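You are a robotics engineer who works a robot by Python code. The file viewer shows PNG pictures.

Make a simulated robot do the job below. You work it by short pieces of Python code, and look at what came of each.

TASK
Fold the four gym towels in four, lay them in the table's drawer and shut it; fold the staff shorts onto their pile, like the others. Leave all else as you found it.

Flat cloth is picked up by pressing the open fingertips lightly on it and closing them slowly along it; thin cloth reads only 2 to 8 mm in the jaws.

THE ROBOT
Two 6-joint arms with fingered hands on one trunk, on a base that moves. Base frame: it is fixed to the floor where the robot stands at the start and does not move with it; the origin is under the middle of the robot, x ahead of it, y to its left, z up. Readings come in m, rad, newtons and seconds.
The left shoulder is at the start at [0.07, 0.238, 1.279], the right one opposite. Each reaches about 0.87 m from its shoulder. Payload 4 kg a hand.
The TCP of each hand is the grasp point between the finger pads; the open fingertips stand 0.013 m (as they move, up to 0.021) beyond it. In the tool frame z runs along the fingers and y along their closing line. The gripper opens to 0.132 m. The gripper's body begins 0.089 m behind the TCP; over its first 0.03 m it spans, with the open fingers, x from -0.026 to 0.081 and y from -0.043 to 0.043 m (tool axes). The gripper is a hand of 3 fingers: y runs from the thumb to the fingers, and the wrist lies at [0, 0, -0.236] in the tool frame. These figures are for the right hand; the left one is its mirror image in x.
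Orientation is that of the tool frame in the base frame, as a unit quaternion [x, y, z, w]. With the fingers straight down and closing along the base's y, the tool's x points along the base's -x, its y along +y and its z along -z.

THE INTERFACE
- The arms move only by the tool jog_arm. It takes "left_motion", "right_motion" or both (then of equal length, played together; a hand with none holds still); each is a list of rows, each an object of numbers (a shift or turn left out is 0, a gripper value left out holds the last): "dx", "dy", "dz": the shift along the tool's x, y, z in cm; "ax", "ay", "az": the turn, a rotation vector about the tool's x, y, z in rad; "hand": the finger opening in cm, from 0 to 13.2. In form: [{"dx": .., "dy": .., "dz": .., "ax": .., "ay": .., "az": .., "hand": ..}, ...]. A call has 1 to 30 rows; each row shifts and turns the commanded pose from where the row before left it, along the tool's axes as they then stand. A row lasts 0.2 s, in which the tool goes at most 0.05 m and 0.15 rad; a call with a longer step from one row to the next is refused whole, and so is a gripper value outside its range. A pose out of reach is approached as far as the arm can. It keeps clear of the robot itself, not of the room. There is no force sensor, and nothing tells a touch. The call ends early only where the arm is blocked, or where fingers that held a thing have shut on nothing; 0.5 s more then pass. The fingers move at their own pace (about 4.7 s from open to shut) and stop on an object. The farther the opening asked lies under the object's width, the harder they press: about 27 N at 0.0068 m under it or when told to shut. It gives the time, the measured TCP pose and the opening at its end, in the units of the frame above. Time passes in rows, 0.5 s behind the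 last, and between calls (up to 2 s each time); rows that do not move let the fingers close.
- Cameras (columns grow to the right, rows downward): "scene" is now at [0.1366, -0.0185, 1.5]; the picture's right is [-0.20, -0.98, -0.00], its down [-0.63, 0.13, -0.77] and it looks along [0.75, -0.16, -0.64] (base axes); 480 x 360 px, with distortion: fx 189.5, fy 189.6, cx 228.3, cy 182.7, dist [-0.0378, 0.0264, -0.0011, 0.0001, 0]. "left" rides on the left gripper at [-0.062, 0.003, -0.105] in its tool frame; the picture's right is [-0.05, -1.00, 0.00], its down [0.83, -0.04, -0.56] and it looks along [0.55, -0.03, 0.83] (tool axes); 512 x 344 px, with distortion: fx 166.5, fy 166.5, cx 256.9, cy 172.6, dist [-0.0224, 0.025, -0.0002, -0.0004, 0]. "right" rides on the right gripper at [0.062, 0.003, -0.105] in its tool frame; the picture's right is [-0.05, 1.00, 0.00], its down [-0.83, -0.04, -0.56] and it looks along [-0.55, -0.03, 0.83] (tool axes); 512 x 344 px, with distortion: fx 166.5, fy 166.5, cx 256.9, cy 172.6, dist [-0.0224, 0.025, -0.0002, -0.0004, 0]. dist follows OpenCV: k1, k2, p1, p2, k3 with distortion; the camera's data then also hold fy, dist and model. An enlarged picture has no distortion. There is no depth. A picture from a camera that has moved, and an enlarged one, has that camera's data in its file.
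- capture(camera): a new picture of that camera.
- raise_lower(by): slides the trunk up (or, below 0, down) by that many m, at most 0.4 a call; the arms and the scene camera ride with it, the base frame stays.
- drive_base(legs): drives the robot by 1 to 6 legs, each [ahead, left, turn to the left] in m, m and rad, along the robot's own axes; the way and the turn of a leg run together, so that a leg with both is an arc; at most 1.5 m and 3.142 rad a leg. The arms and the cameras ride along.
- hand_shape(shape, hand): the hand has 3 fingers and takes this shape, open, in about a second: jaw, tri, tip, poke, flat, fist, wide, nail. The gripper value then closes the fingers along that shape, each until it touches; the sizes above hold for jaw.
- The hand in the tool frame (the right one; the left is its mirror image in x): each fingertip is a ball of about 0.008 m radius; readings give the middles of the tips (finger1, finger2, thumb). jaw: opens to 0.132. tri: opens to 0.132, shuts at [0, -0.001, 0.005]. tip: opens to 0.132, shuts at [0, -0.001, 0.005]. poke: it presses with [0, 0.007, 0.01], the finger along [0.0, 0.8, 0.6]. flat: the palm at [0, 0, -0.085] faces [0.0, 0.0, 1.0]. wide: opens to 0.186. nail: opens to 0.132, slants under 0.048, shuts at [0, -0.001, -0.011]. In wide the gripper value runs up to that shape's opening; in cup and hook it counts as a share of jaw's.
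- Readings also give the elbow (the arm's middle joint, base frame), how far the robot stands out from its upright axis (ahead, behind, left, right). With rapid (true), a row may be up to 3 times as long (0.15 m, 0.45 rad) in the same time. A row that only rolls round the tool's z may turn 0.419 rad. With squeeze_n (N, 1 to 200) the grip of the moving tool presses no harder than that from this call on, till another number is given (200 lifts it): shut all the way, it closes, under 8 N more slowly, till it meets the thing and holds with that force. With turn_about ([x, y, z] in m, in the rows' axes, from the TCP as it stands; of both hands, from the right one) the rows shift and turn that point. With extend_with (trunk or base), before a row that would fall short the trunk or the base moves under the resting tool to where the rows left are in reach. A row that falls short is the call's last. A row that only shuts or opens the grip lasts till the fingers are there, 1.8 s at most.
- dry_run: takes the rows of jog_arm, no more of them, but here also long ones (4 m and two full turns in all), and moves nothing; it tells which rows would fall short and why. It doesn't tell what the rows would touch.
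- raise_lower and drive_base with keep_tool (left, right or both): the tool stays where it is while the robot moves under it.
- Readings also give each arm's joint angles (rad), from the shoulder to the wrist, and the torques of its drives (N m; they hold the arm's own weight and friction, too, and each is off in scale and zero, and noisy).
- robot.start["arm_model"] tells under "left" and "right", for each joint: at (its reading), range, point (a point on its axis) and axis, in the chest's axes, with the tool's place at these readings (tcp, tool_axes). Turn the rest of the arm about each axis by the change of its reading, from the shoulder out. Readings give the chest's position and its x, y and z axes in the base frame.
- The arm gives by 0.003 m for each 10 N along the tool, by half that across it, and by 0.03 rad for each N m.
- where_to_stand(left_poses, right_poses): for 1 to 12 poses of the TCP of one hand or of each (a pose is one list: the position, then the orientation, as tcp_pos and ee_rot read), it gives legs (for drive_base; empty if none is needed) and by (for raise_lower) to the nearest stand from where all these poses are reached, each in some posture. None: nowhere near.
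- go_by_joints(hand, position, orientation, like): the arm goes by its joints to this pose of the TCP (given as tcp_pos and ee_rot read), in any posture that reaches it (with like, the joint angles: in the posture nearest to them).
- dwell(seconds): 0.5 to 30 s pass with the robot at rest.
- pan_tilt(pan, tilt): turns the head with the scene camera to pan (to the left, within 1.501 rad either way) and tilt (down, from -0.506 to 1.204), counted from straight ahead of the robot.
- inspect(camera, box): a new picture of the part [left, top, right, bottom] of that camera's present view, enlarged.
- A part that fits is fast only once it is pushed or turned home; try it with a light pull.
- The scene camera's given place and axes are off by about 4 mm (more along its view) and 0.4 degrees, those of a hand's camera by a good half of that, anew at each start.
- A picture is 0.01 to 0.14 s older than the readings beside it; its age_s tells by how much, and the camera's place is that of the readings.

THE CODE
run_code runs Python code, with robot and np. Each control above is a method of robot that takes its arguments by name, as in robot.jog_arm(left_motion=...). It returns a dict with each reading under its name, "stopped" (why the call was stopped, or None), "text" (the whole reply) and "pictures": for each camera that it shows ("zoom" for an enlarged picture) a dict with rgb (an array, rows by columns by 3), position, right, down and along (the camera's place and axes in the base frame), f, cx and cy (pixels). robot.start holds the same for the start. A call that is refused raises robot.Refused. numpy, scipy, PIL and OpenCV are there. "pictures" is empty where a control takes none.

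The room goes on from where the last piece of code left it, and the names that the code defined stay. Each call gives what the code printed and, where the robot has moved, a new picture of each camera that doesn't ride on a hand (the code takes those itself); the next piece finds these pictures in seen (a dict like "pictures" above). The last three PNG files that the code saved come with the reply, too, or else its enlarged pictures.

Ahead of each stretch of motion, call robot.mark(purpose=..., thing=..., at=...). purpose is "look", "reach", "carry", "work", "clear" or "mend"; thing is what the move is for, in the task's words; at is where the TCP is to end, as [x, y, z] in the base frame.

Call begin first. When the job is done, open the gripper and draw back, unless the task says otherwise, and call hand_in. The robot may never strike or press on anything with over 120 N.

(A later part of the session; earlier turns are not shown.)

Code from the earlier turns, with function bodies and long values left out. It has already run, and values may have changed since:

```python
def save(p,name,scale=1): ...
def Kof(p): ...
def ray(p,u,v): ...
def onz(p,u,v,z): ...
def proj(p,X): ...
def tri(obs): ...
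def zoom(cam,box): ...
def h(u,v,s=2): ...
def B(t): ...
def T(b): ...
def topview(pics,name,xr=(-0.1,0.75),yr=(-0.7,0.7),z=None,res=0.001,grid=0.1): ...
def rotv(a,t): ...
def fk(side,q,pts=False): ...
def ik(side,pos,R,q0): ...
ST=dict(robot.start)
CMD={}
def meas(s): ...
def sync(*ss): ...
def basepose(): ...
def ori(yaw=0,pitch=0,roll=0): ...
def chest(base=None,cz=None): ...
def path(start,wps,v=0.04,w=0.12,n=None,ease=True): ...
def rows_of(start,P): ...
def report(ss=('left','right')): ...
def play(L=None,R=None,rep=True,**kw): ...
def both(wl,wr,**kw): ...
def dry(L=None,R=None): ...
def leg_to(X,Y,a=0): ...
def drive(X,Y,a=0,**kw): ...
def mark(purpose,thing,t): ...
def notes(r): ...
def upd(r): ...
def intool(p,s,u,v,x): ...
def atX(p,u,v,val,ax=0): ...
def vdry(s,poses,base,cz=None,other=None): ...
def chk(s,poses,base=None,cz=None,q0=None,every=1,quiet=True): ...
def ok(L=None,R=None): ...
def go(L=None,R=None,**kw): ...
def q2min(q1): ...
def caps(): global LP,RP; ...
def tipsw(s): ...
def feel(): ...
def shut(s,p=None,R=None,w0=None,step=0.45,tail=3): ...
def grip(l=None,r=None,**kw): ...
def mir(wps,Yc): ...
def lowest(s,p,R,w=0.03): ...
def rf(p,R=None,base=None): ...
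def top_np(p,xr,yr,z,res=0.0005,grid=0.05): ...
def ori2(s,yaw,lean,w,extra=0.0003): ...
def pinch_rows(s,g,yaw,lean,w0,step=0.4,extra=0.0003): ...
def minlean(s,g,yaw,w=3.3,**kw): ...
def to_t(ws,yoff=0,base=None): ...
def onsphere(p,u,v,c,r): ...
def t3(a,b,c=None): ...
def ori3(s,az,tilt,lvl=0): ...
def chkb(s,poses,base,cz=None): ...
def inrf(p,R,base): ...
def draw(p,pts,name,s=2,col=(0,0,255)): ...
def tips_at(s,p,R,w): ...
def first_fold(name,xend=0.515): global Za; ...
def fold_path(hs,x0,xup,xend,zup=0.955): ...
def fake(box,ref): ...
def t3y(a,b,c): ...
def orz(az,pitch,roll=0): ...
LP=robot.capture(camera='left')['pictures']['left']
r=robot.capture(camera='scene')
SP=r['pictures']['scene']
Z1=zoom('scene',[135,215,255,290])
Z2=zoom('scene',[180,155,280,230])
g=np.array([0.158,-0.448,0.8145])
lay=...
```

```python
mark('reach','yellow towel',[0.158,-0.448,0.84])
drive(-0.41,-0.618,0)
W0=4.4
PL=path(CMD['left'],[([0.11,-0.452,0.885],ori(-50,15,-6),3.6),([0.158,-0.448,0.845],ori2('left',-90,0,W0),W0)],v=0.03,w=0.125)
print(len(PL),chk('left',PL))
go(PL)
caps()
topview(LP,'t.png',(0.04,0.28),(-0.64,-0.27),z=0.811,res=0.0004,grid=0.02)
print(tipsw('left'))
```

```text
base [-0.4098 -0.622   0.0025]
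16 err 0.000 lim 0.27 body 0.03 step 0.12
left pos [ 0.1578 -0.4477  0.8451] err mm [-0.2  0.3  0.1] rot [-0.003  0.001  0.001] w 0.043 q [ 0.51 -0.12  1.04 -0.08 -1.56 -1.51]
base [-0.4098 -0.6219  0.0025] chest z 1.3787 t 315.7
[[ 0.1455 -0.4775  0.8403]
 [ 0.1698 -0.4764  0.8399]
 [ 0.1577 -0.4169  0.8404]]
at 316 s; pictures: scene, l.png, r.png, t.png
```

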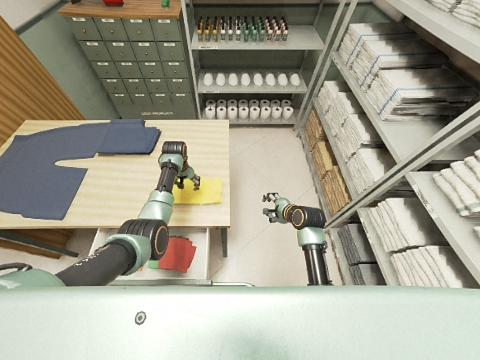

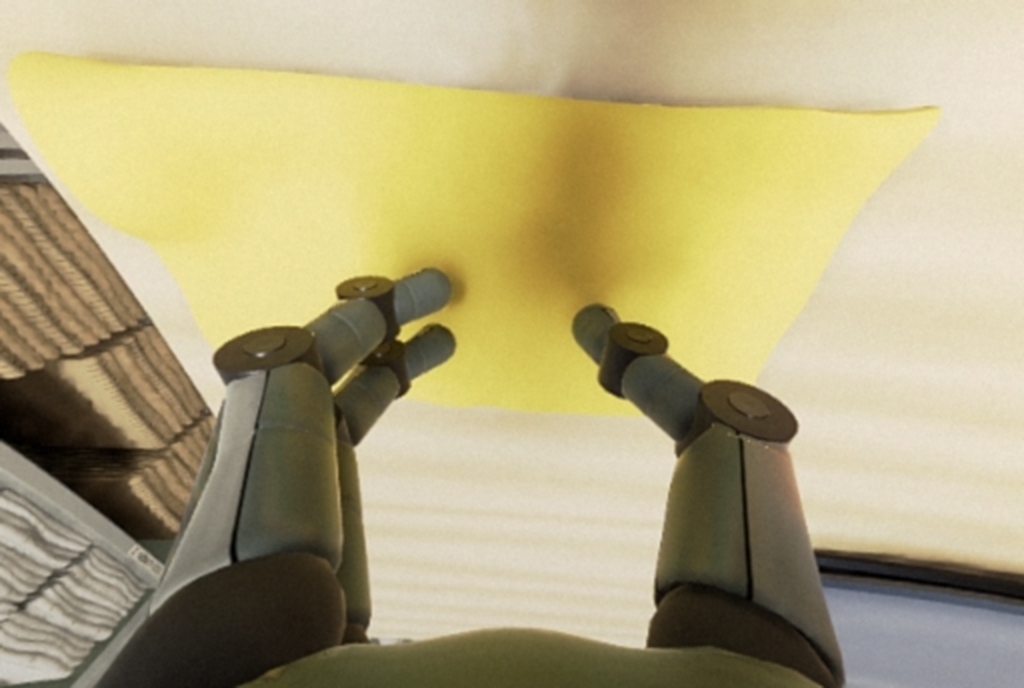

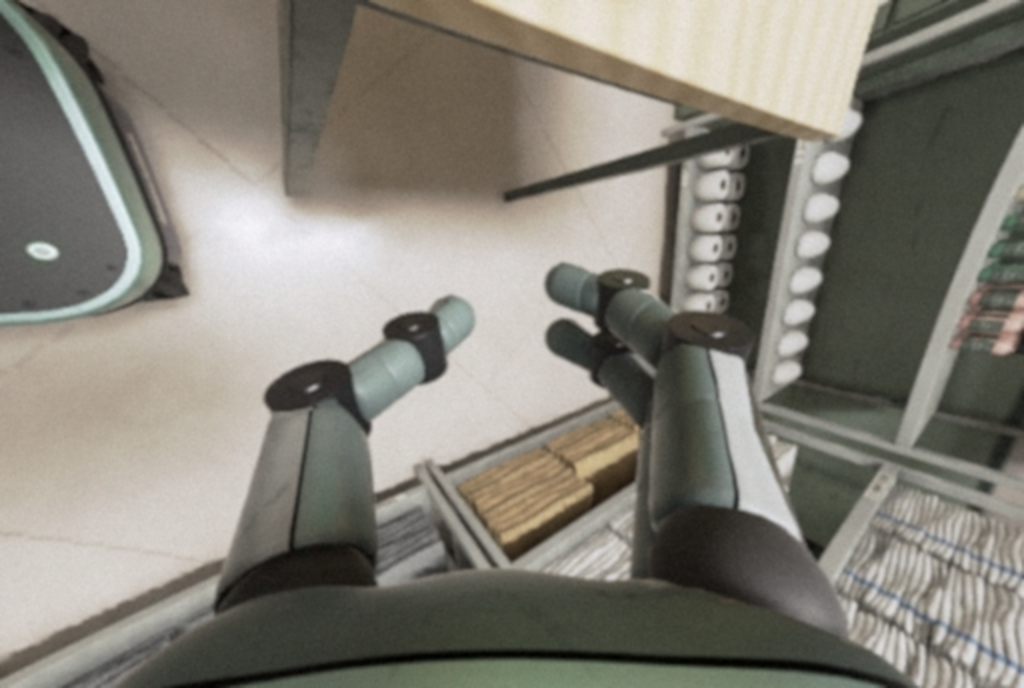

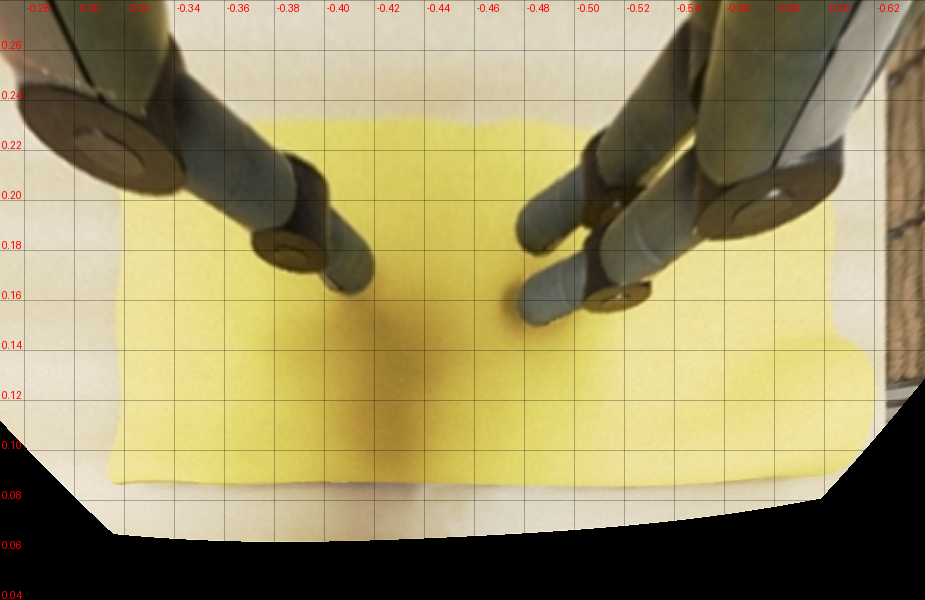

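```python
SP=robot.capture(camera='scene')['pictures']['scene']
uv=proj(SP,[B([0.10,-0.595,0.805])])[0];print(uv)
u,v=uv
save(zoom('scene',[int(u-25),int(v-25),int(u+20),int(v+10)]),'z1.png',2)
save(zoom('left',[0,10,160,150]),'z2.png',2)
```

```text
[222.4784 202.332 ]
at 316 s; pictures: z1.png, z2.png
```

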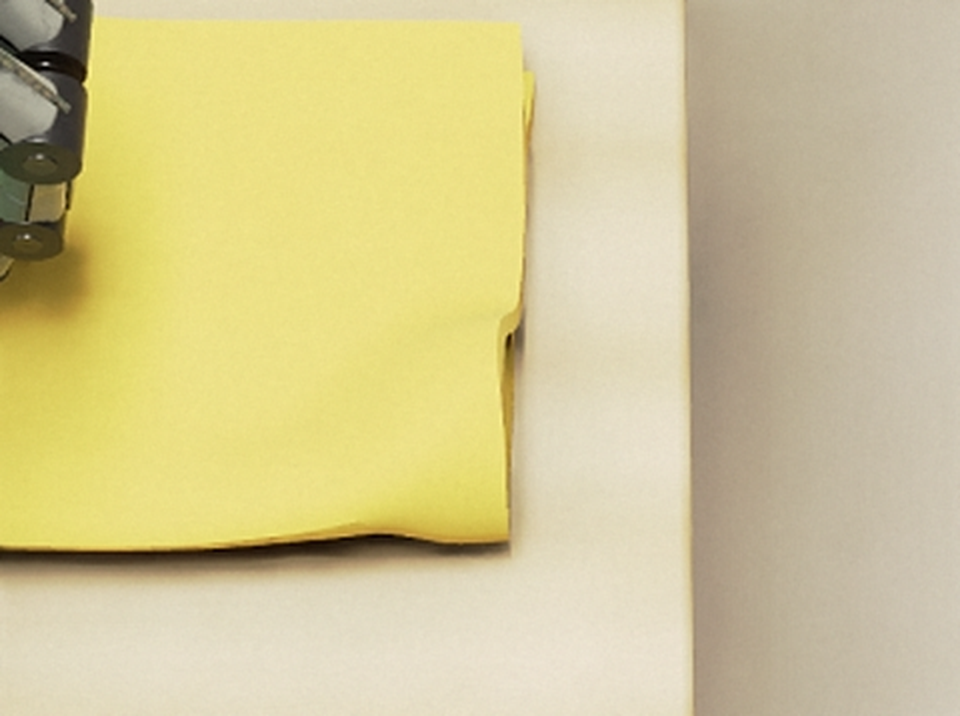

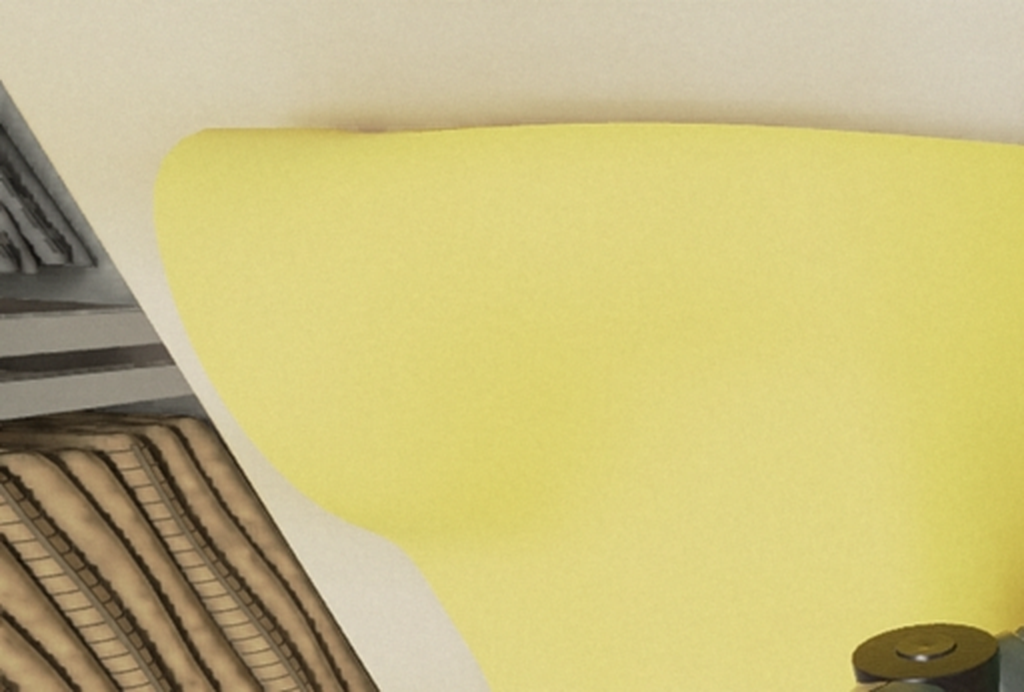

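```python
g=np.array([0.159,-0.452,0.8145])
XL=-0.10
test=[[g,ori2('left',-90,0,W0),W0],[g+[0,0,0.16],ori(-90,2,0),0],[np.array([0.0,-0.25,0.975]),ori(-90,2,8),0],[np.array([XL,0.02,0.90]),ori(-90,2,15),0],[np.array([XL,-0.04,0.845]),ori(-90,2,22),0],[np.array([XL,-0.14,0.79]),ori(-90,2,32),0],[np.array([XL,-0.235,0.722]),ori(-90,2,42),0]]
d=robot.dry_run(left_motion=rows_of(CMD['left'],test));print(d['text'][:600])
for p,R,w in test[3:]: print(lowest('left',p,R,0.012))
```

```text
left hand would fall short: row 3, 4 (row 3: joint 5 at its end (1 is at the shoulder); short by 0.172 m and 0.087 rad; another posture of the arm reaches the last pose; with extend_with the robot looks for a place from which the rows are in reach)
left fingertips at the last pose, as now bent (base frame): [[0.565, -0.269, 0.697], [0.588, -0.274, 0.698], [0.587, -0.229, 0.739]]
(np.float64(0.8831), 0)
(np.float64(0.8267), 0)
(np.float64(0.7699), 0)
(np.float64(0.6994), 3)
at 316 s; pictures: scene
```

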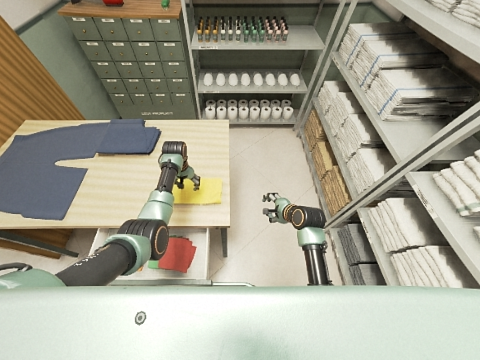

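```python
P=path(test[0],[tuple(t) for t in test[1:]],v=0.04)
print(chk('left',P,every=2,quiet=False))
```

```text
l 0 [ 0.159 -0.452  0.82 ] [ 0.54 -0.12  0.91 -0.08 -1.45 -1.5 ] err 0.000 mg 0.28 body 0.10
l 2 [ 0.159 -0.452  0.861] [ 0.51 -0.13  1.09 -0.1  -1.6  -1.51] err 0.000 mg 0.27 body 0.08
l 4 [ 0.159 -0.452  0.936] [ 0.52 -0.16  1.31 -0.13 -1.81 -1.52] err 0.000 mg 0.19 body 0.06
l 6 [ 0.159 -0.452  0.975] [ 0.54 -0.17  1.41 -0.16 -1.91 -1.54] err 0.000 mg 0.10 body 0.05
l 8 [ 0.131 -0.421  0.975] [ 0.45 -0.13  1.56 -0.18 -1.97 -1.58] err 0.000 mg 0.04 body 0.06
l 10 [ 0.074 -0.354  0.975] [ 0.26  0.03  1.81 -0.06 -2.01 -1.6 ] err 0.012 mg 0.00 body 0.19
l 12 [ 0.017 -0.279  0.975] [ 0.08  0.38  2.    0.29 -2.01 -1.45] err 0.009 mg 0.00 body 0.54
l 14 [-0.019 -0.21   0.973] [-0.07  0.74  2.05  0.6  -1.86 -1.29] err 0.000 mg 0.14 body 0.90
l 16 [-0.052 -0.124  0.961] [-0.43  1.33  1.98  0.99 -1.33 -1.09] err 0.000 mg 0.53 body 1.49
l 18 [-0.08  -0.041  0.941] [-0.68  1.57  1.77  1.14 -0.98 -1.15] err 0.017 mg 0.47 body 1.73
l 20 [-0.098  0.012  0.914] [-0.78  1.57  1.61  1.18 -0.83 -1.26] err 0.013 mg 0.37 body 1.73
l 22 [-0.1    0.002  0.877] [-0.59  1.26  1.65  0.84 -1.03 -1.27] err 0.000 mg 0.56 body 1.42
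l 24 [-0.1   -0.064  0.83 ] [-0.41  0.8   1.71  0.32 -1.3  -1.32] err 0.000 mg 0.71 body 0.96
l 26 [-0.1   -0.13   0.796] [-0.34  0.44  1.7  -0.13 -1.38 -1.38] err 0.000 mg 0.63 body 0.60
l 28 [-0.1   -0.188  0.758] [-0.28  0.15  1.56 -0.52 -1.31 -1.37] err 0.000 mg 0.55 body 0.31
l 30 [-0.1   -0.223  0.731] [-0.23  0.01  1.41 -0.75 -1.25 -1.28] err 0.000 mg 0.41 body 0.17
l 32 [-0.1   -0.235  0.722] [-0.21 -0.02  1.34 -0.82 -1.23 -1.23] err 0.000 mg 0.38 body 0.14
err 0.018 lim 0.00 body 0.04 step 0.33
at 316 s; pictures: none, as the robot has not moved
```

```python
g=np.array([0.159,-0.452,0.8145])
wA=[(g+[0,0,0.05],ori(-90,2,0),0),(g+[-0.005,0.005,0.145],ori(-90,3,2),0),([0.06,-0.34,0.965],ori(-90,7,12),0),([-0.07,-0.18,0.955],ori(-90,5,22),0),([XL,-0.07,0.915],ori(-90,2,27),0),([XL,0.02,0.89],ori(-90,2,28),0)]
wB=[([XL,0.01,0.86],ori(-90,2,28),0),([XL,-0.06,0.815],ori(-90,2,30),0),([XL,-0.15,0.78],ori(-90,2,36),0),([XL,-0.235,0.724],ori(-90,2,42),0)]
P=path([g,ori2('left',-90,0,1.0),0],wA+wB,v=0.04)
print(chk('left',P,every=2,quiet=False))
sub=P[::2]+[P[-1]]
d=robot.dry_run(left_motion=rows_of(CMD['left'],sub));print(d['text'][:400])
```

```text
l 0 [ 0.159 -0.452  0.818] [ 0.54 -0.11  0.91 -0.05 -1.45 -1.51] err 0.000 mg 0.29 body 0.11
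l 2 [ 0.159 -0.452  0.85 ] [ 0.5  -0.13  1.07 -0.1  -1.55 -1.5 ] err 0.000 mg 0.27 body 0.08
l 4 [ 0.158 -0.451  0.923] [ 0.49 -0.17  1.32 -0.17 -1.77 -1.53] err 0.000 mg 0.23 body 0.04
l 6 [ 0.146 -0.438  0.961] [ 0.46 -0.19  1.48 -0.26 -1.88 -1.57] err 0.000 mg 0.13 body 0.01
l 8 [ 0.091 -0.375  0.965] [ 0.27 -0.11  1.78 -0.28 -1.93 -1.65] err 0.000 mg 0.07 body 0.05
l 10 [ 0.036 -0.313  0.965] [ 0.1   0.06  1.99 -0.19 -1.96 -1.64] err 0.000 mg 0.04 body 0.22
l 12 [-0.018 -0.257  0.962] [-0.08  0.32  2.13  0.01 -1.96 -1.51] err 0.000 mg 0.05 body 0.48
l 14 [-0.062 -0.197  0.957] [-0.27  0.68  2.2   0.28 -1.83 -1.26] err 0.000 mg 0.17 body 0.84
l 16 [-0.088 -0.132  0.941] [-0.47  1.04  2.13  0.48 -1.58 -1.04] err 0.000 mg 0.38 body 1.20
l 18 [-0.1   -0.061  0.913] [-0.58  1.18  1.95  0.54 -1.36 -1.03] err 0.000 mg 0.56 body 1.34
l 20 [-0.1    0.018  0.894] [-0.59  1.24  1.71  0.62 -1.14 -1.14] err 0.000 mg 0.56 body 1.40
l 22 [-0.1   -0.013  0.839] [-0.42  0.88  1.63  0.32 -1.24 -1.32] err 0.000 mg 0.74 body 1.04
l 24 [-0.1   -0.083  0.805] [-0.35  0.58  1.66 -0.01 -1.34 -1.36] err 0.000 mg 0.67 body 0.74
l 26 [-0.1   -0.154  0.778] [-0.31  0.27  1.63 -0.38 -1.35 -1.38] err 0.000 mg 0.66 body 0.43
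l 28 [-0.1   -0.207  0.746] [-0.26  0.06  1.48 -0.67 -1.28 -1.32] err 0.000 mg 0.47 body 0.22
l 30 [-0.1   -0.232  0.727] [-0.22 -0.02  1.37 -0.8  -1.24 -1.25] err 0.000 mg 0.39 body 0.14
l 31 [-0.1   -0.235  0.724] [-0.22 -0.02  1.35 -0.82 -1.23 -1.24] err 0.000 mg 0.38 body 0.14
err 0.000 lim 0.03 body 0.01 step 0.20
every row is in reach
left fingertips at the last pose, as now bent (base frame): [[0.565, -0.27, 0.699], [0.589, -0.274, 0.7], [0.587, -0.229, 0.741]]
at 316 s; pictures: scene
```

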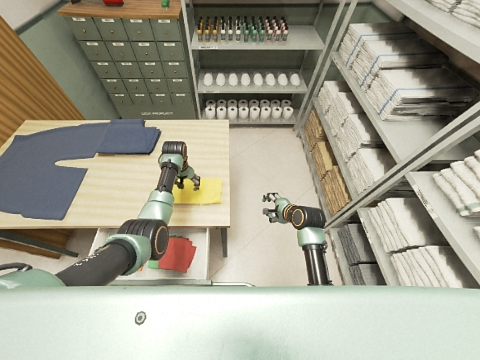

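```python
mark('reach','yellow towel',g)
PL=path(CMD['left'],[(g+[0,0,0.012],ori2('left',-90,0,W0),W0),(g,ori2('left',-90,0,W0),W0)],n=5)
PL+=[PL[-1]]+pinch_rows('left',g,-90,0,W0)
go(PL)
caps()
print(ST['left_gripper_width'])
```

```text
left pos [ 0.1602 -0.4523  0.8173] err mm [ 1.2 -0.3  2.8] rot [ 0.    -0.002  0.003] w 0.0147 q [ 0.55 -0.1   0.9  -0.04 -1.44 -1.5 ]
base [-0.4098 -0.6219  0.0025] chest z 1.3787 t 319.9
0.0147
at 320 s; pictures: scene, l.png, r.png
```

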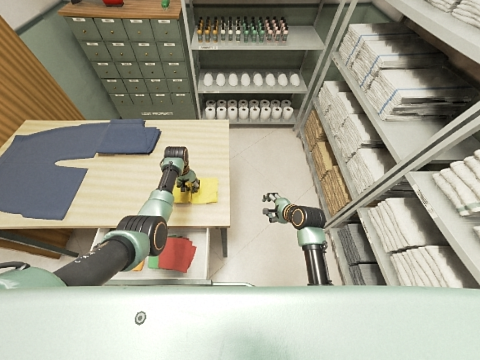

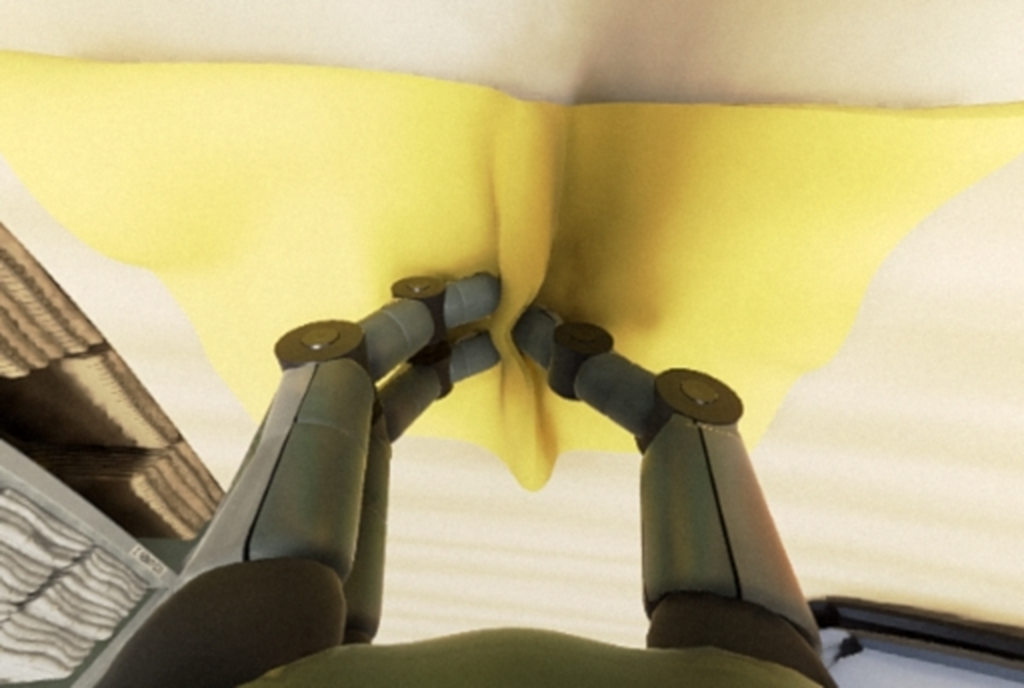

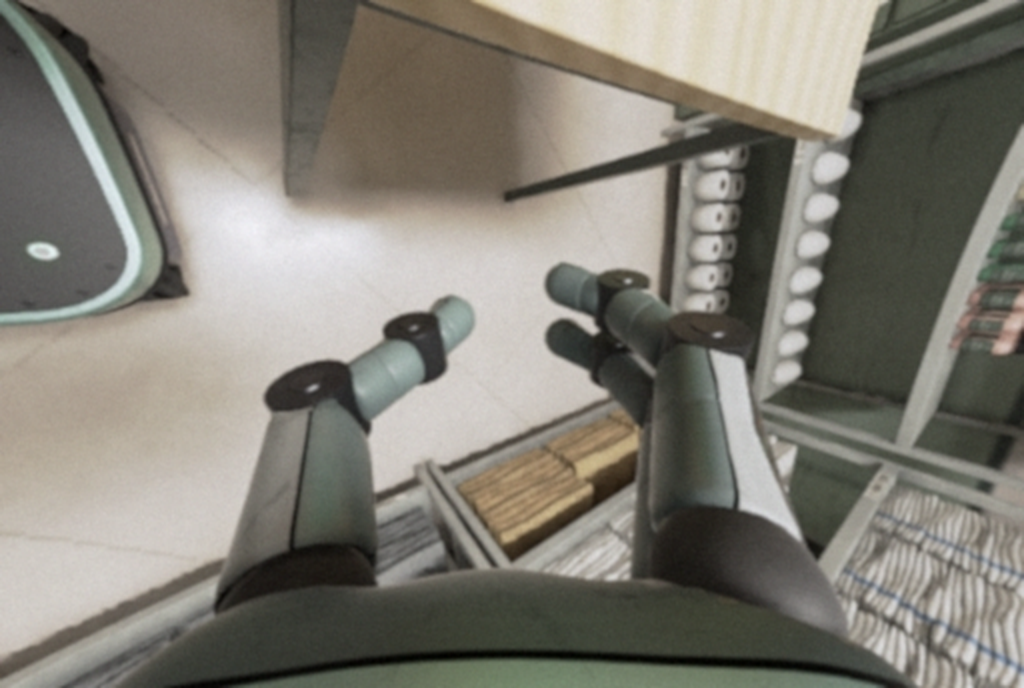

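```python
mark('carry','yellow towel',[XL,0.02,0.89])
PL=path(CMD['left'],wA[:2],v=0.024)
PL=PL[:-1]+path(PL[-2],wA[1:],v=0.034)
print(len(PL),chk('left',PL))
go(PL)
caps()
SP=robot.capture(camera='scene')['pictures']['scene']
u,v=proj(SP,[B([XL,0.0,0.80])])[0];print(u,v)
Z1=zoom('scene',[int(max(0,u-50)),int(v-45),int(u+70),int(v+45)]);save(Z1,'z1.png',2)
```

```text
27 err 0.000 lim 0.03 body 0.01 step 0.17
left pos [-0.0999  0.0211  0.889 ] err mm [ 0.1  1.1 -1. ] rot [-0.003 -0.003 -0.   ] w 0.0097 q [-0.58  1.22  1.7   0.61 -1.13 -1.16]
base [-0.4098 -0.6219  0.0025] chest z 1.3787 t 326.3
74.89349307759534 247.15383986750135
at 327 s; pictures: scene, l.png, r.png, z1.png
```

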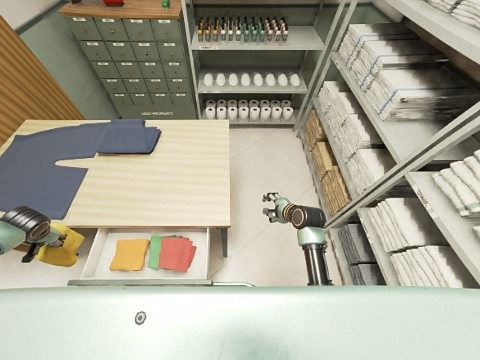

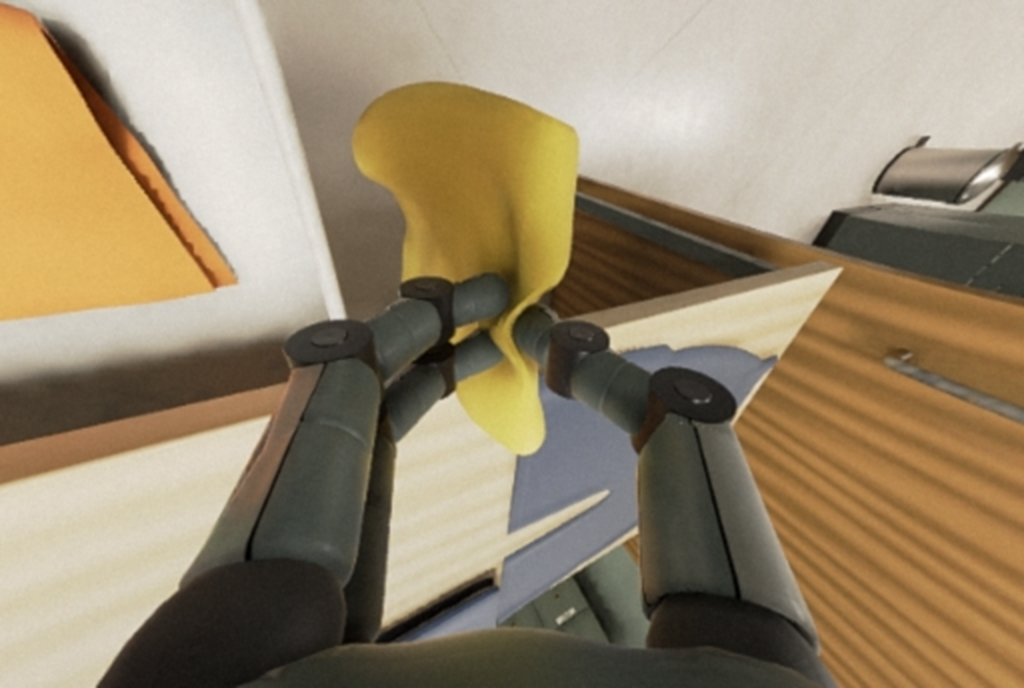

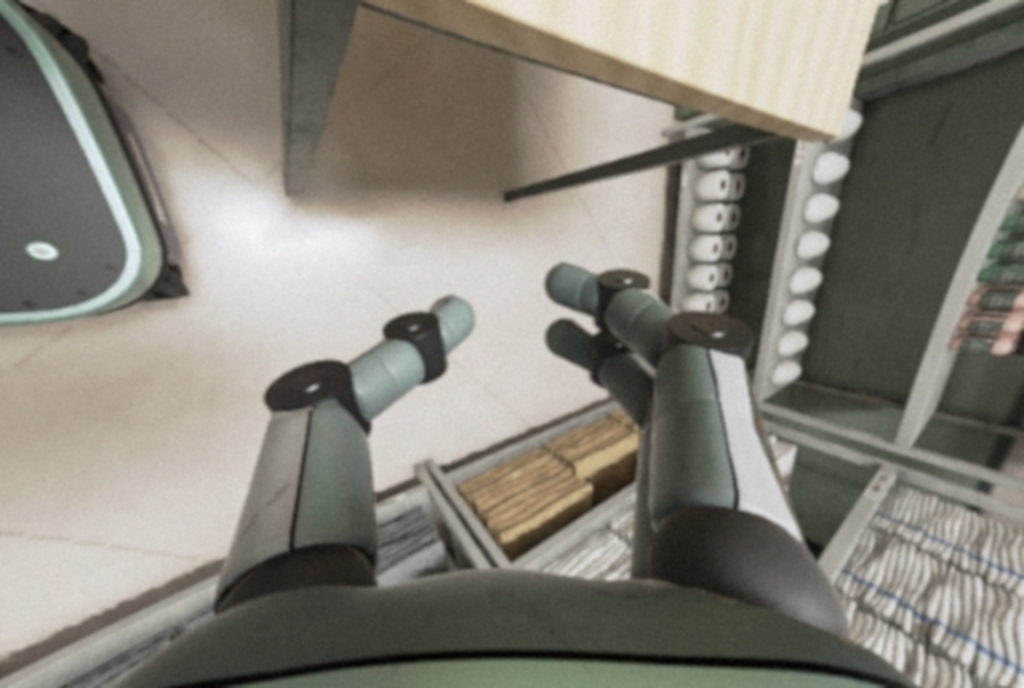

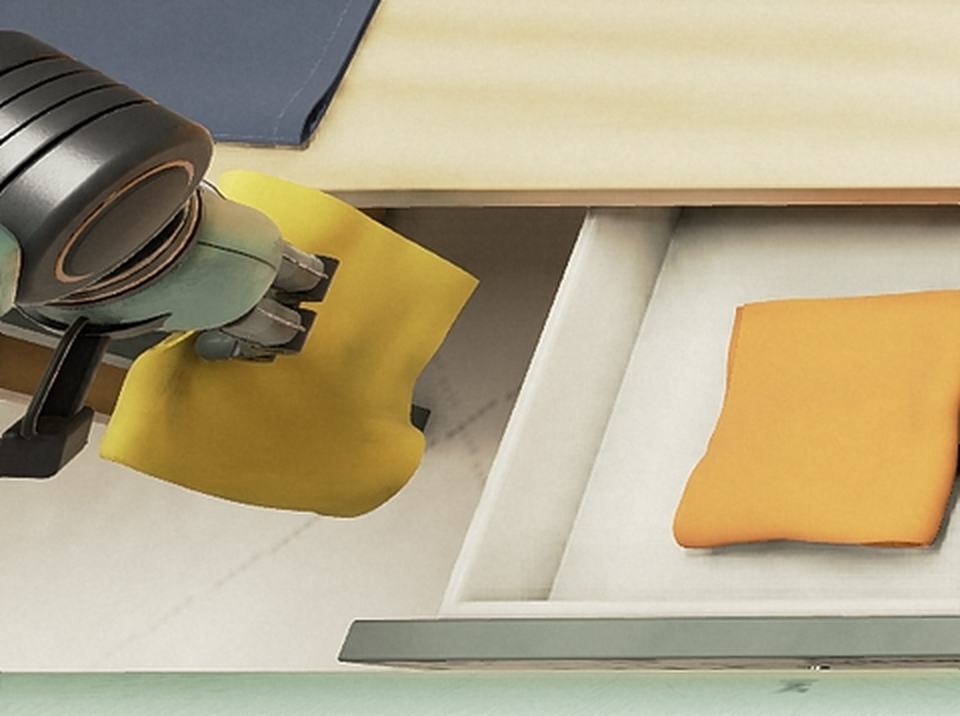

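```python
mark('carry','yellow towel',[XL,-0.19,0.748])
wB=[([XL,0.012,0.858],ori(-90,2,28),0),([XL,-0.055,0.812],ori(-90,2,30),0),([XL,-0.135,0.785],ori(-90,2,35),0),([XL,-0.19,0.752],ori(-90,2,39),0)]
PL=path(CMD['left'],wB,v=0.022)
print(len(PL),chk('left',PL),min(lowest('left',p,R,0.01)[0] for p,R,w in PL))
go(PL)
caps()
Z1=zoom('scene',[65,215,185,305]);save(Z1,'z1.png',2)
```

```text
15 err 0.000 lim 0.52 body 0.28 step 0.10 0.7314
left pos [-0.0999 -0.1887  0.7517] err mm [ 0.1  1.3 -0.3] rot [-0.001  0.001 -0.004] w 0.0095 q [-0.27  0.13  1.52 -0.58 -1.29 -1.35]
base [-0.4098 -0.6219  0.0025] chest z 1.3787 t 330.7
at 331 s; pictures: scene, l.png, r.png, z1.png
```

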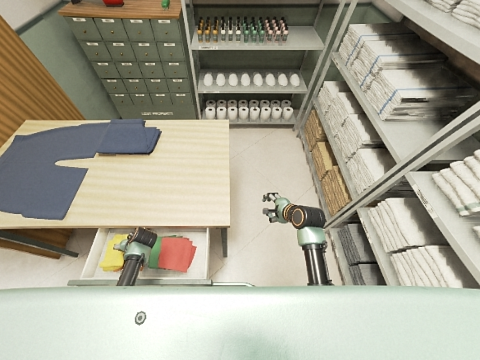

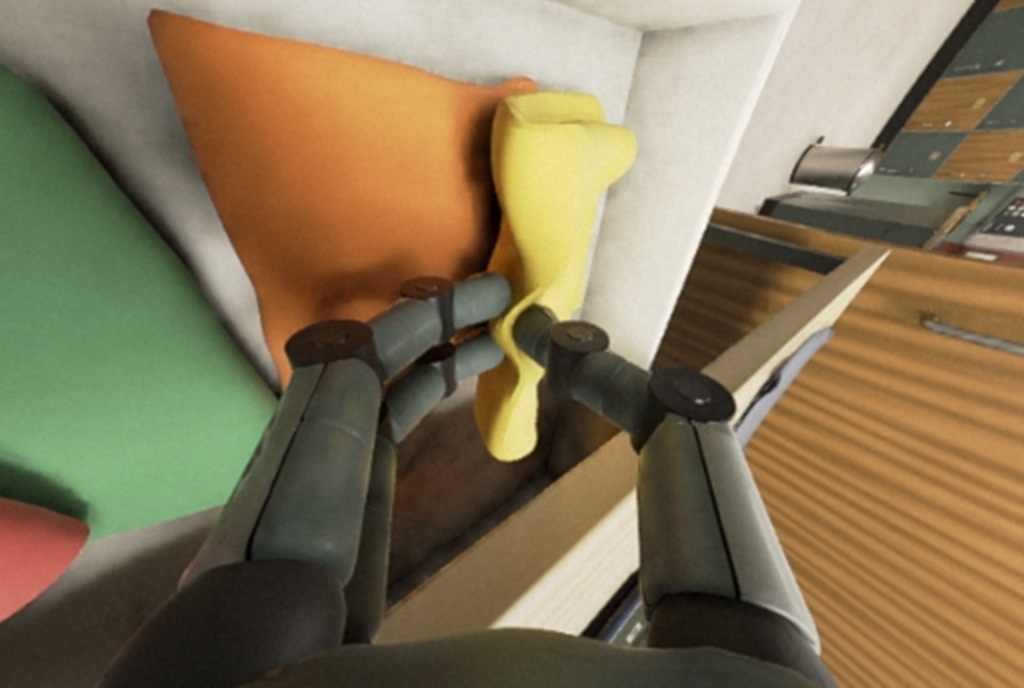

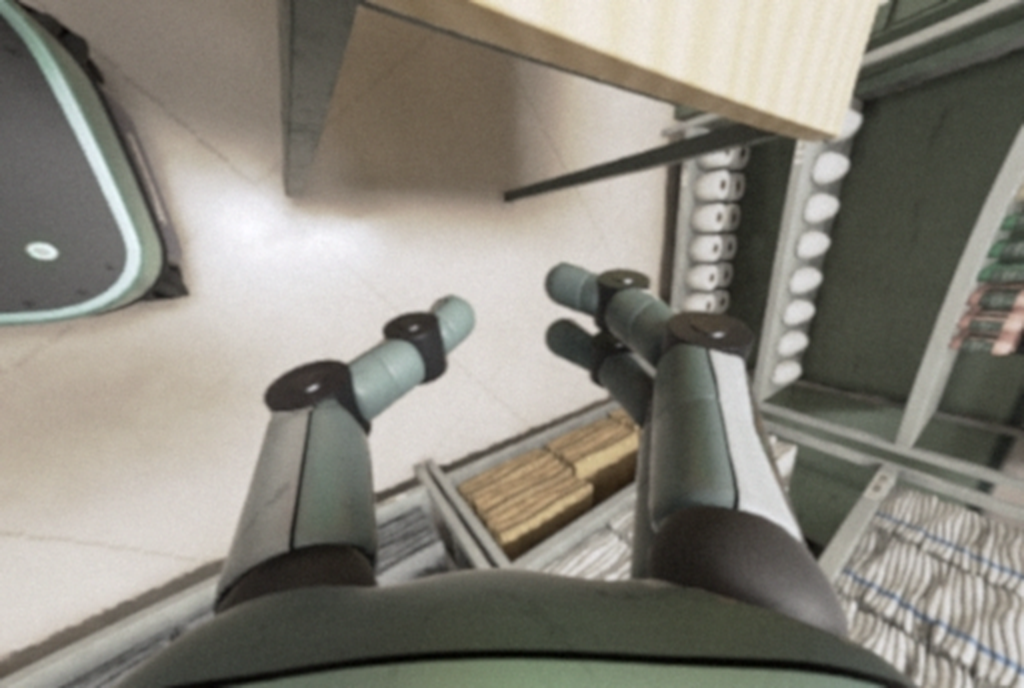

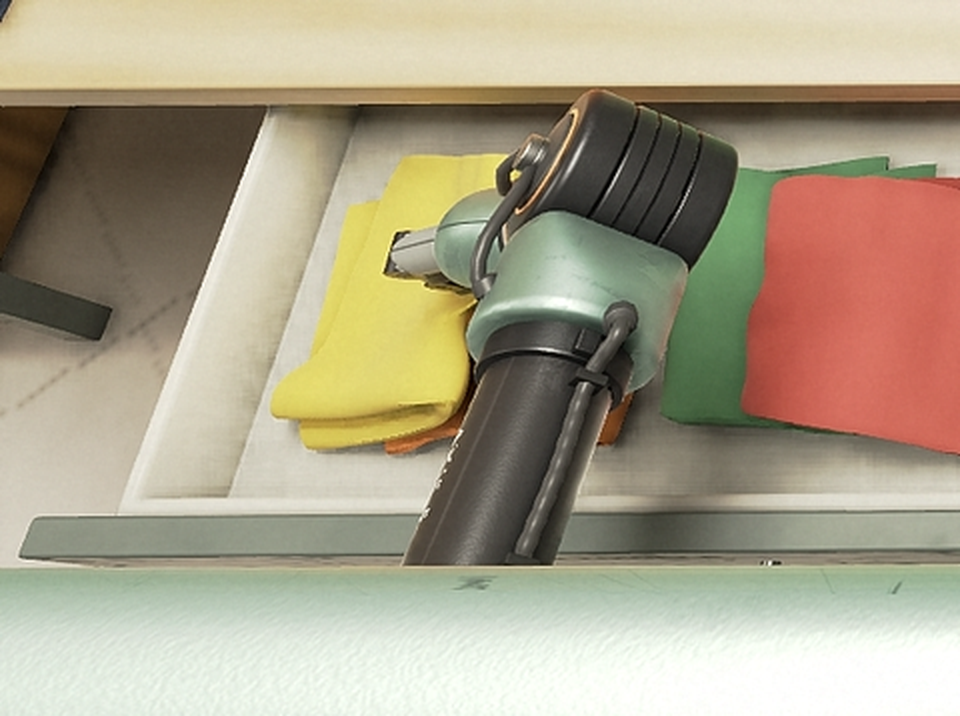

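```python
print([T(onz(Z1,*h(u,v),0.685)).round(3) for u,v in((275,410),(305,447),(402,157),(347,207))])
end=np.array([XL,-0.213,0.719])
mark('carry','yellow towel',end)
PL=path(CMD['left'],[(end,ori(-90,2,42),0)],n=4)
print(lowest('left',end,ori(-90,2,42),0.01),lowest('left',end,ori(-90,2,42),0.026))
go(PL)
caps();save(zoom('left',[200,20,380,250]),'z2.png',2)
```

```text
[array([-0.154, -0.052,  0.685]), array([-0.173, -0.076,  0.685]), array([-0.012, -0.077,  0.685]), array([-0.042, -0.054,  0.685])]
(np.float64(0.697), 3) (np.float64(0.6927), 3)
left pos [-0.0993 -0.2132  0.7184] err mm [ 0.7 -0.2 -0.6] rot [-0.002 -0.001 -0.004] w 0.0092 q [-0.21  0.03  1.33 -0.77 -1.21 -1.24]
base [-0.4098 -0.6219  0.0025] chest z 1.3787 t 331.9
at 333 s; pictures: scene, l.png, r.png, z2.png
```

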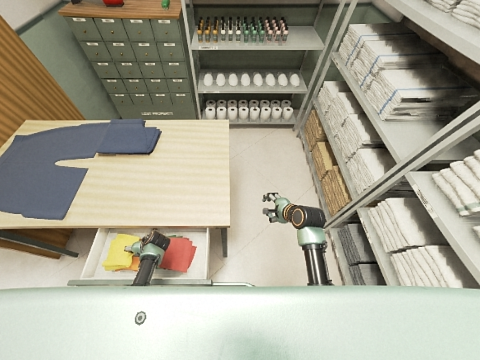

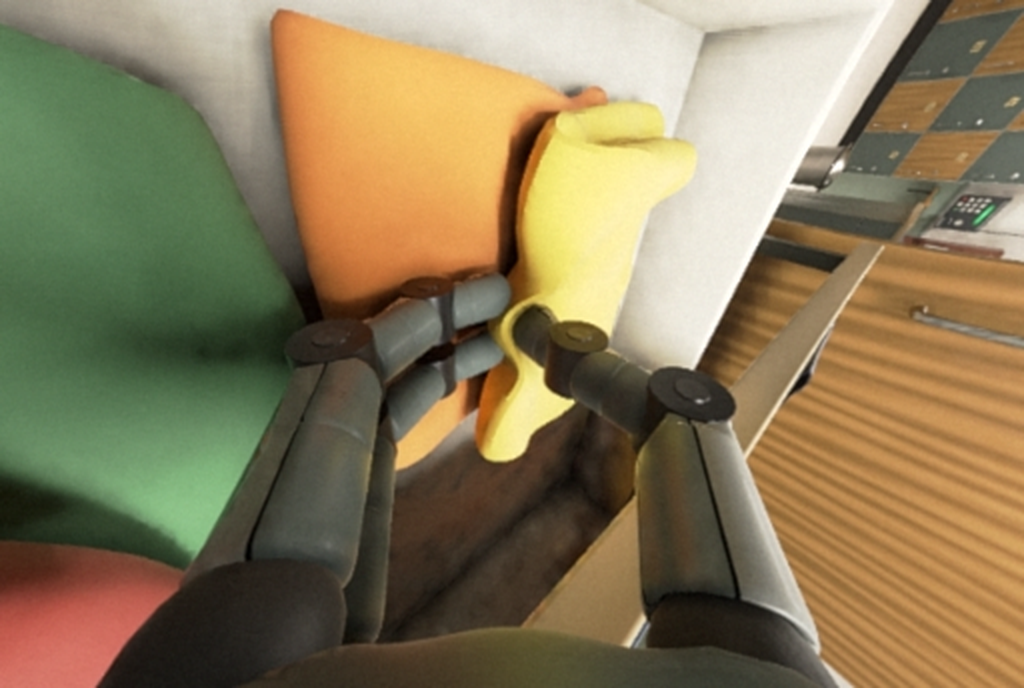

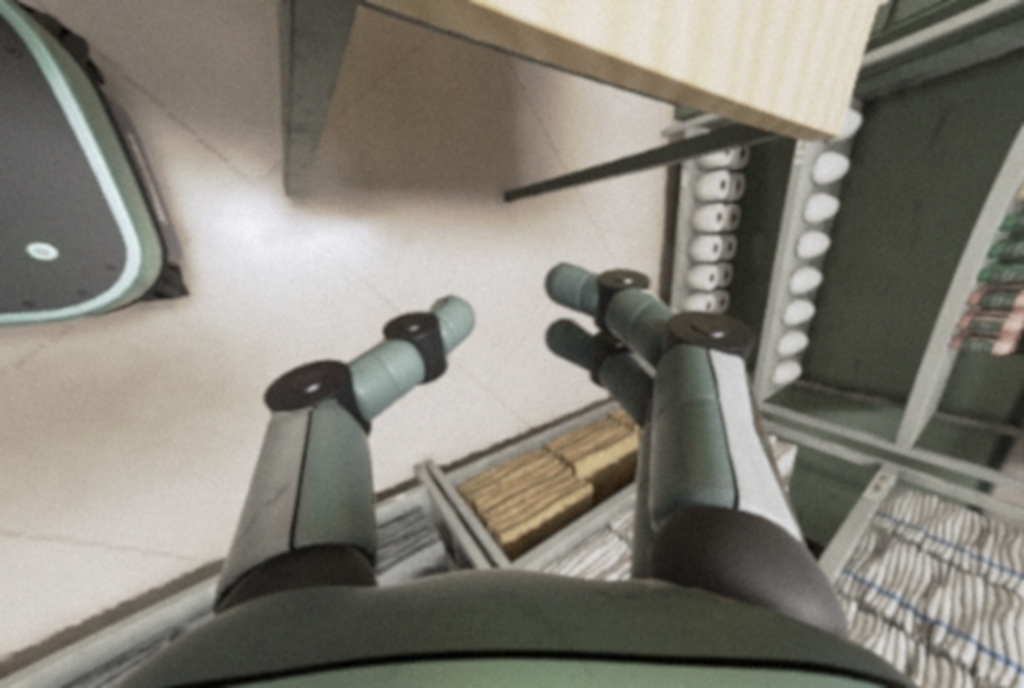

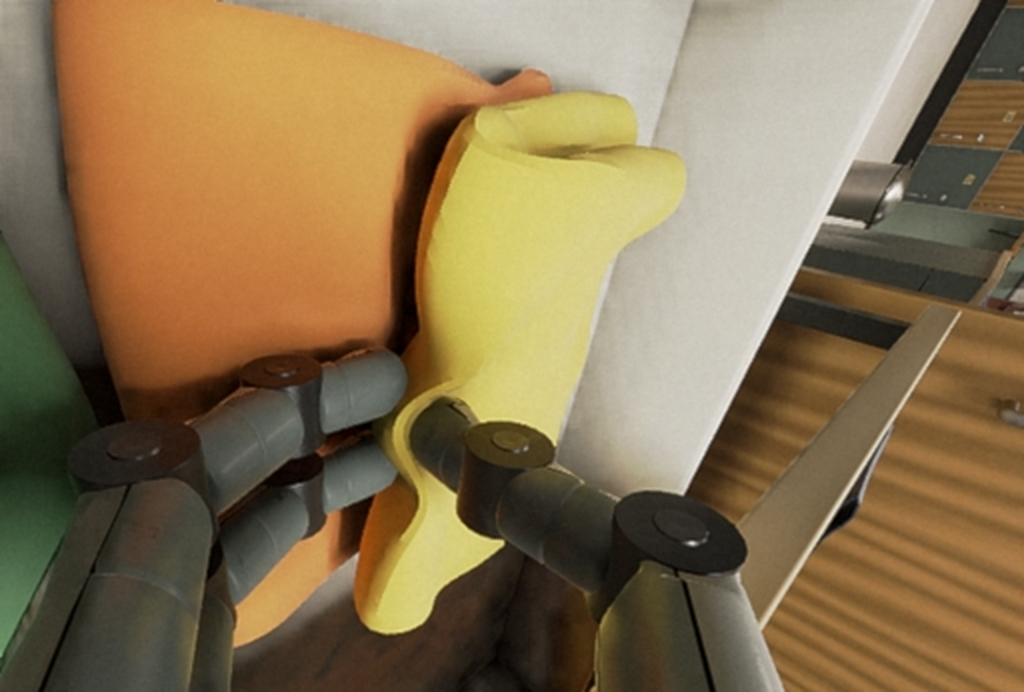

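```python
wps=[([XL,-0.238,0.742],ori(-90,2,42),2.6),([-0.125,-0.265,0.80],ori(-90,4,30),2.6),([-0.22,-0.265,0.815],ori(-90,8,16),2.6),([-0.305,-0.26,0.79],ori(-90,12,8),2.6)]
PL=path([CMD['left'][0],CMD['left'][1],2.6],wps,v=0.028)
push=[(np.array([x,-0.26,0.686]),ori(-90,p,8)) for x,p in((-0.315,12),(-0.25,13),(-0.18,14),(-0.12,15),(-0.05,16))]
print(len(PL),chk('left',PL+[(np.array([-0.315,-0.26,0.74]),ori(-90,12,8))]+push,every=2,quiet=False))
mark('clear','yellow towel',PL[-1][0])
grip(l=2.6)
go(PL)
caps()
Z1=zoom('scene',[85,215,215,305]);save(Z1,'z1.png',2)
```

```text
l 0 [-0.1   -0.219  0.723] [-0.21  0.01  1.34 -0.78 -1.23 -1.24] err 0.000 mg 0.42 body 0.17
l 2 [-0.103 -0.248  0.759] [-0.29 -0.04  1.56 -0.74 -1.31 -1.35] err 0.000 mg 0.36 body 0.12
l 4 [-0.126 -0.265  0.801] [-0.44  0.    1.88 -0.53 -1.4  -1.47] err 0.000 mg 0.40 body 0.16
l 6 [-0.174 -0.265  0.812] [-0.63  0.14  2.06 -0.29 -1.36 -1.41] err 0.000 mg 0.45 body 0.30
l 8 [-0.23  -0.265  0.815] [-0.87  0.33  2.16 -0.09 -1.2  -1.25] err 0.000 mg 0.29 body 0.49
l 10 [-0.28  -0.262  0.802] [-1.05  0.45  2.14 -0.03 -0.95 -1.12] err 0.000 mg 0.10 body 0.61
l 12 [-0.305 -0.26   0.79 ] [-1.12  0.49  2.09 -0.02 -0.8  -1.08] err 0.000 mg 0.03 body 0.65
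l 14 [-0.315 -0.26   0.686] [-0.89  0.28  1.66 -0.02 -0.58 -1.3 ] err 0.000 mg 0.26 body 0.44
l 16 [-0.18  -0.26   0.686] [-0.59  0.26  1.6   0.05 -0.78 -1.41] err 0.000 mg 0.56 body 0.42
l 18 [-0.05  -0.26   0.686] [-0.25  0.22  1.39  0.07 -0.86 -1.5 ] err 0.000 mg 0.62 body 0.38
13 err 0.000 lim 0.03 body 0.12 step 0.23
left pos [-0.3041 -0.259   0.7886] err mm [ 0.9  1.  -1.4] rot [-0.004 -0.004 -0.   ] w 0.0255 q [-1.12  0.49  2.08 -0.01 -0.79 -1.08]
base [-0.4098 -0.6219  0.0025] chest z 1.3787 t 338.3
at 338 s; pictures: scene, l.png, r.png, z1.png
```

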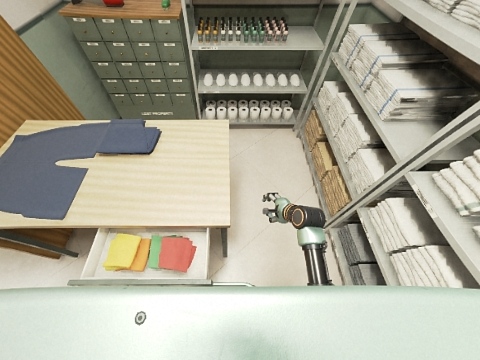

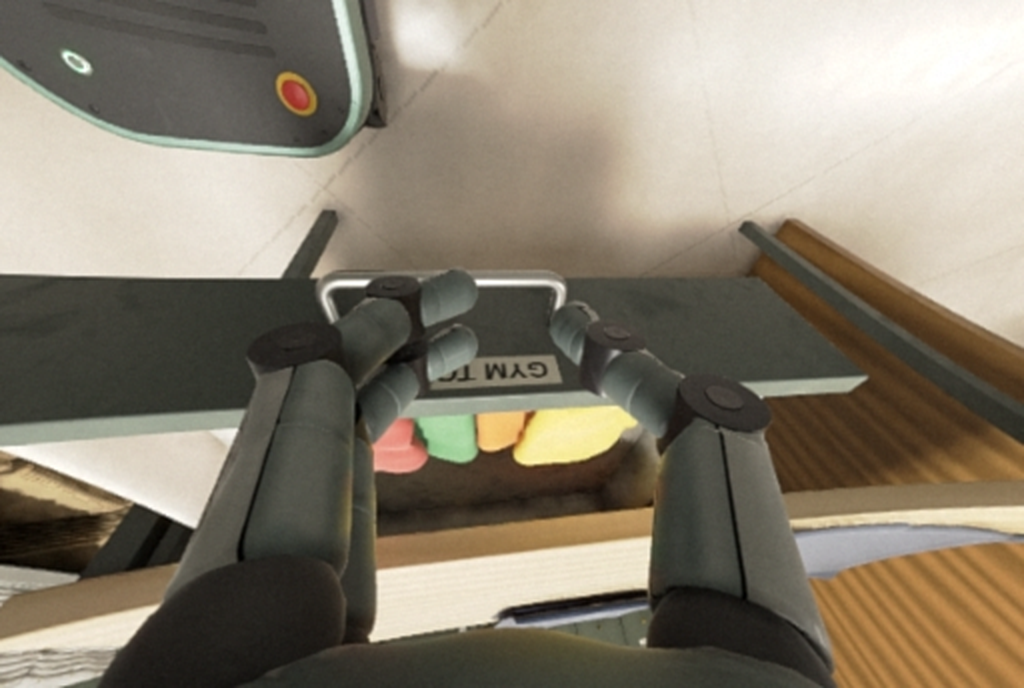

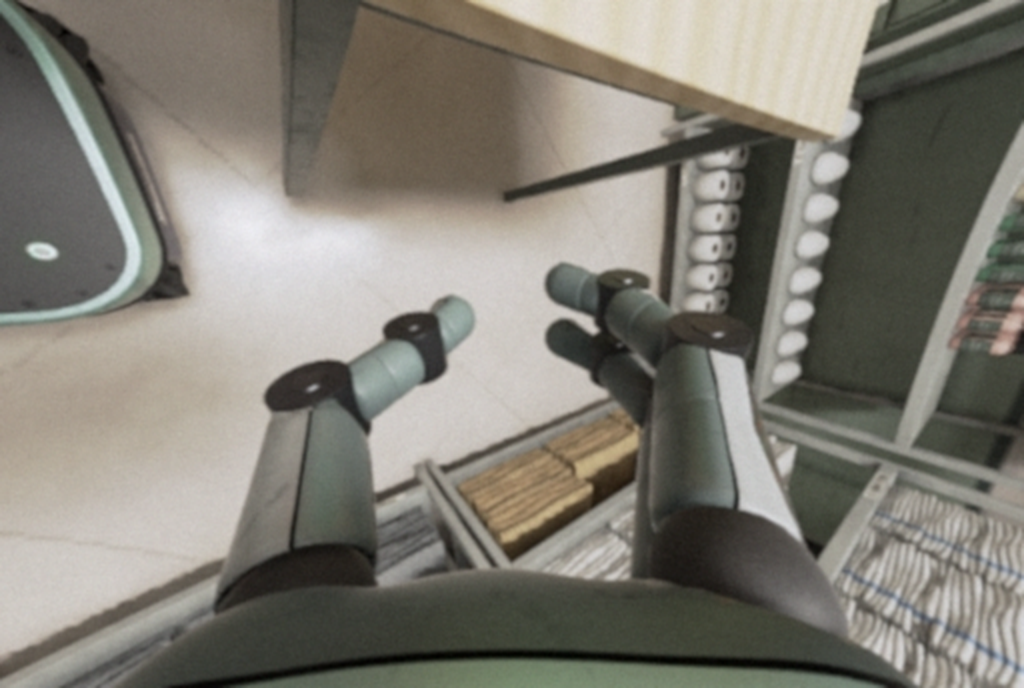

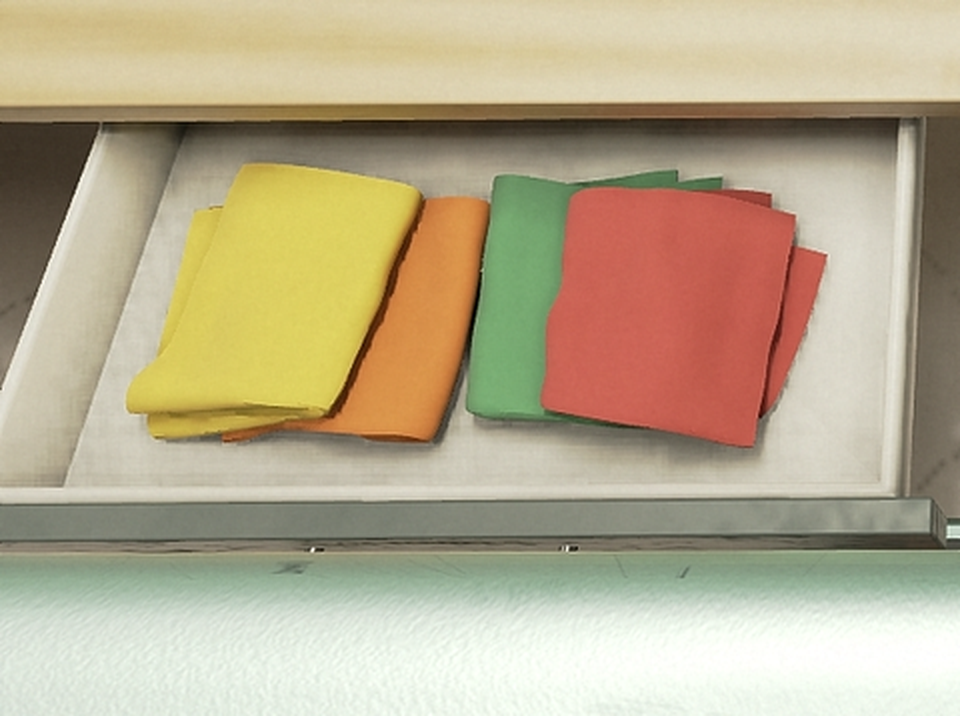

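```python
Z1=zoom('scene',[98,228,154,274]);save(Z1,'z1.png',2)
Z2=zoom('left',[170,190,330,250]);save(Z2,'z2.png',2)
topview(zoom('scene',[85,215,215,305]),'t.png',(-0.24,0.04),(-0.56,-0.0),z=0.695,res=0.0005,grid=0.05)
print([T(onz(LP,*h(u,v),0.700)).round(3) for u,v in((335,277),(445,277),(552,278))])
```

```text
[array([-0.266, -0.352,  0.7  ]), array([-0.266, -0.288,  0.7  ]), array([-0.265, -0.22 ,  0.7  ])]
at 338 s; pictures: z1.png, z2.png, t.png
```

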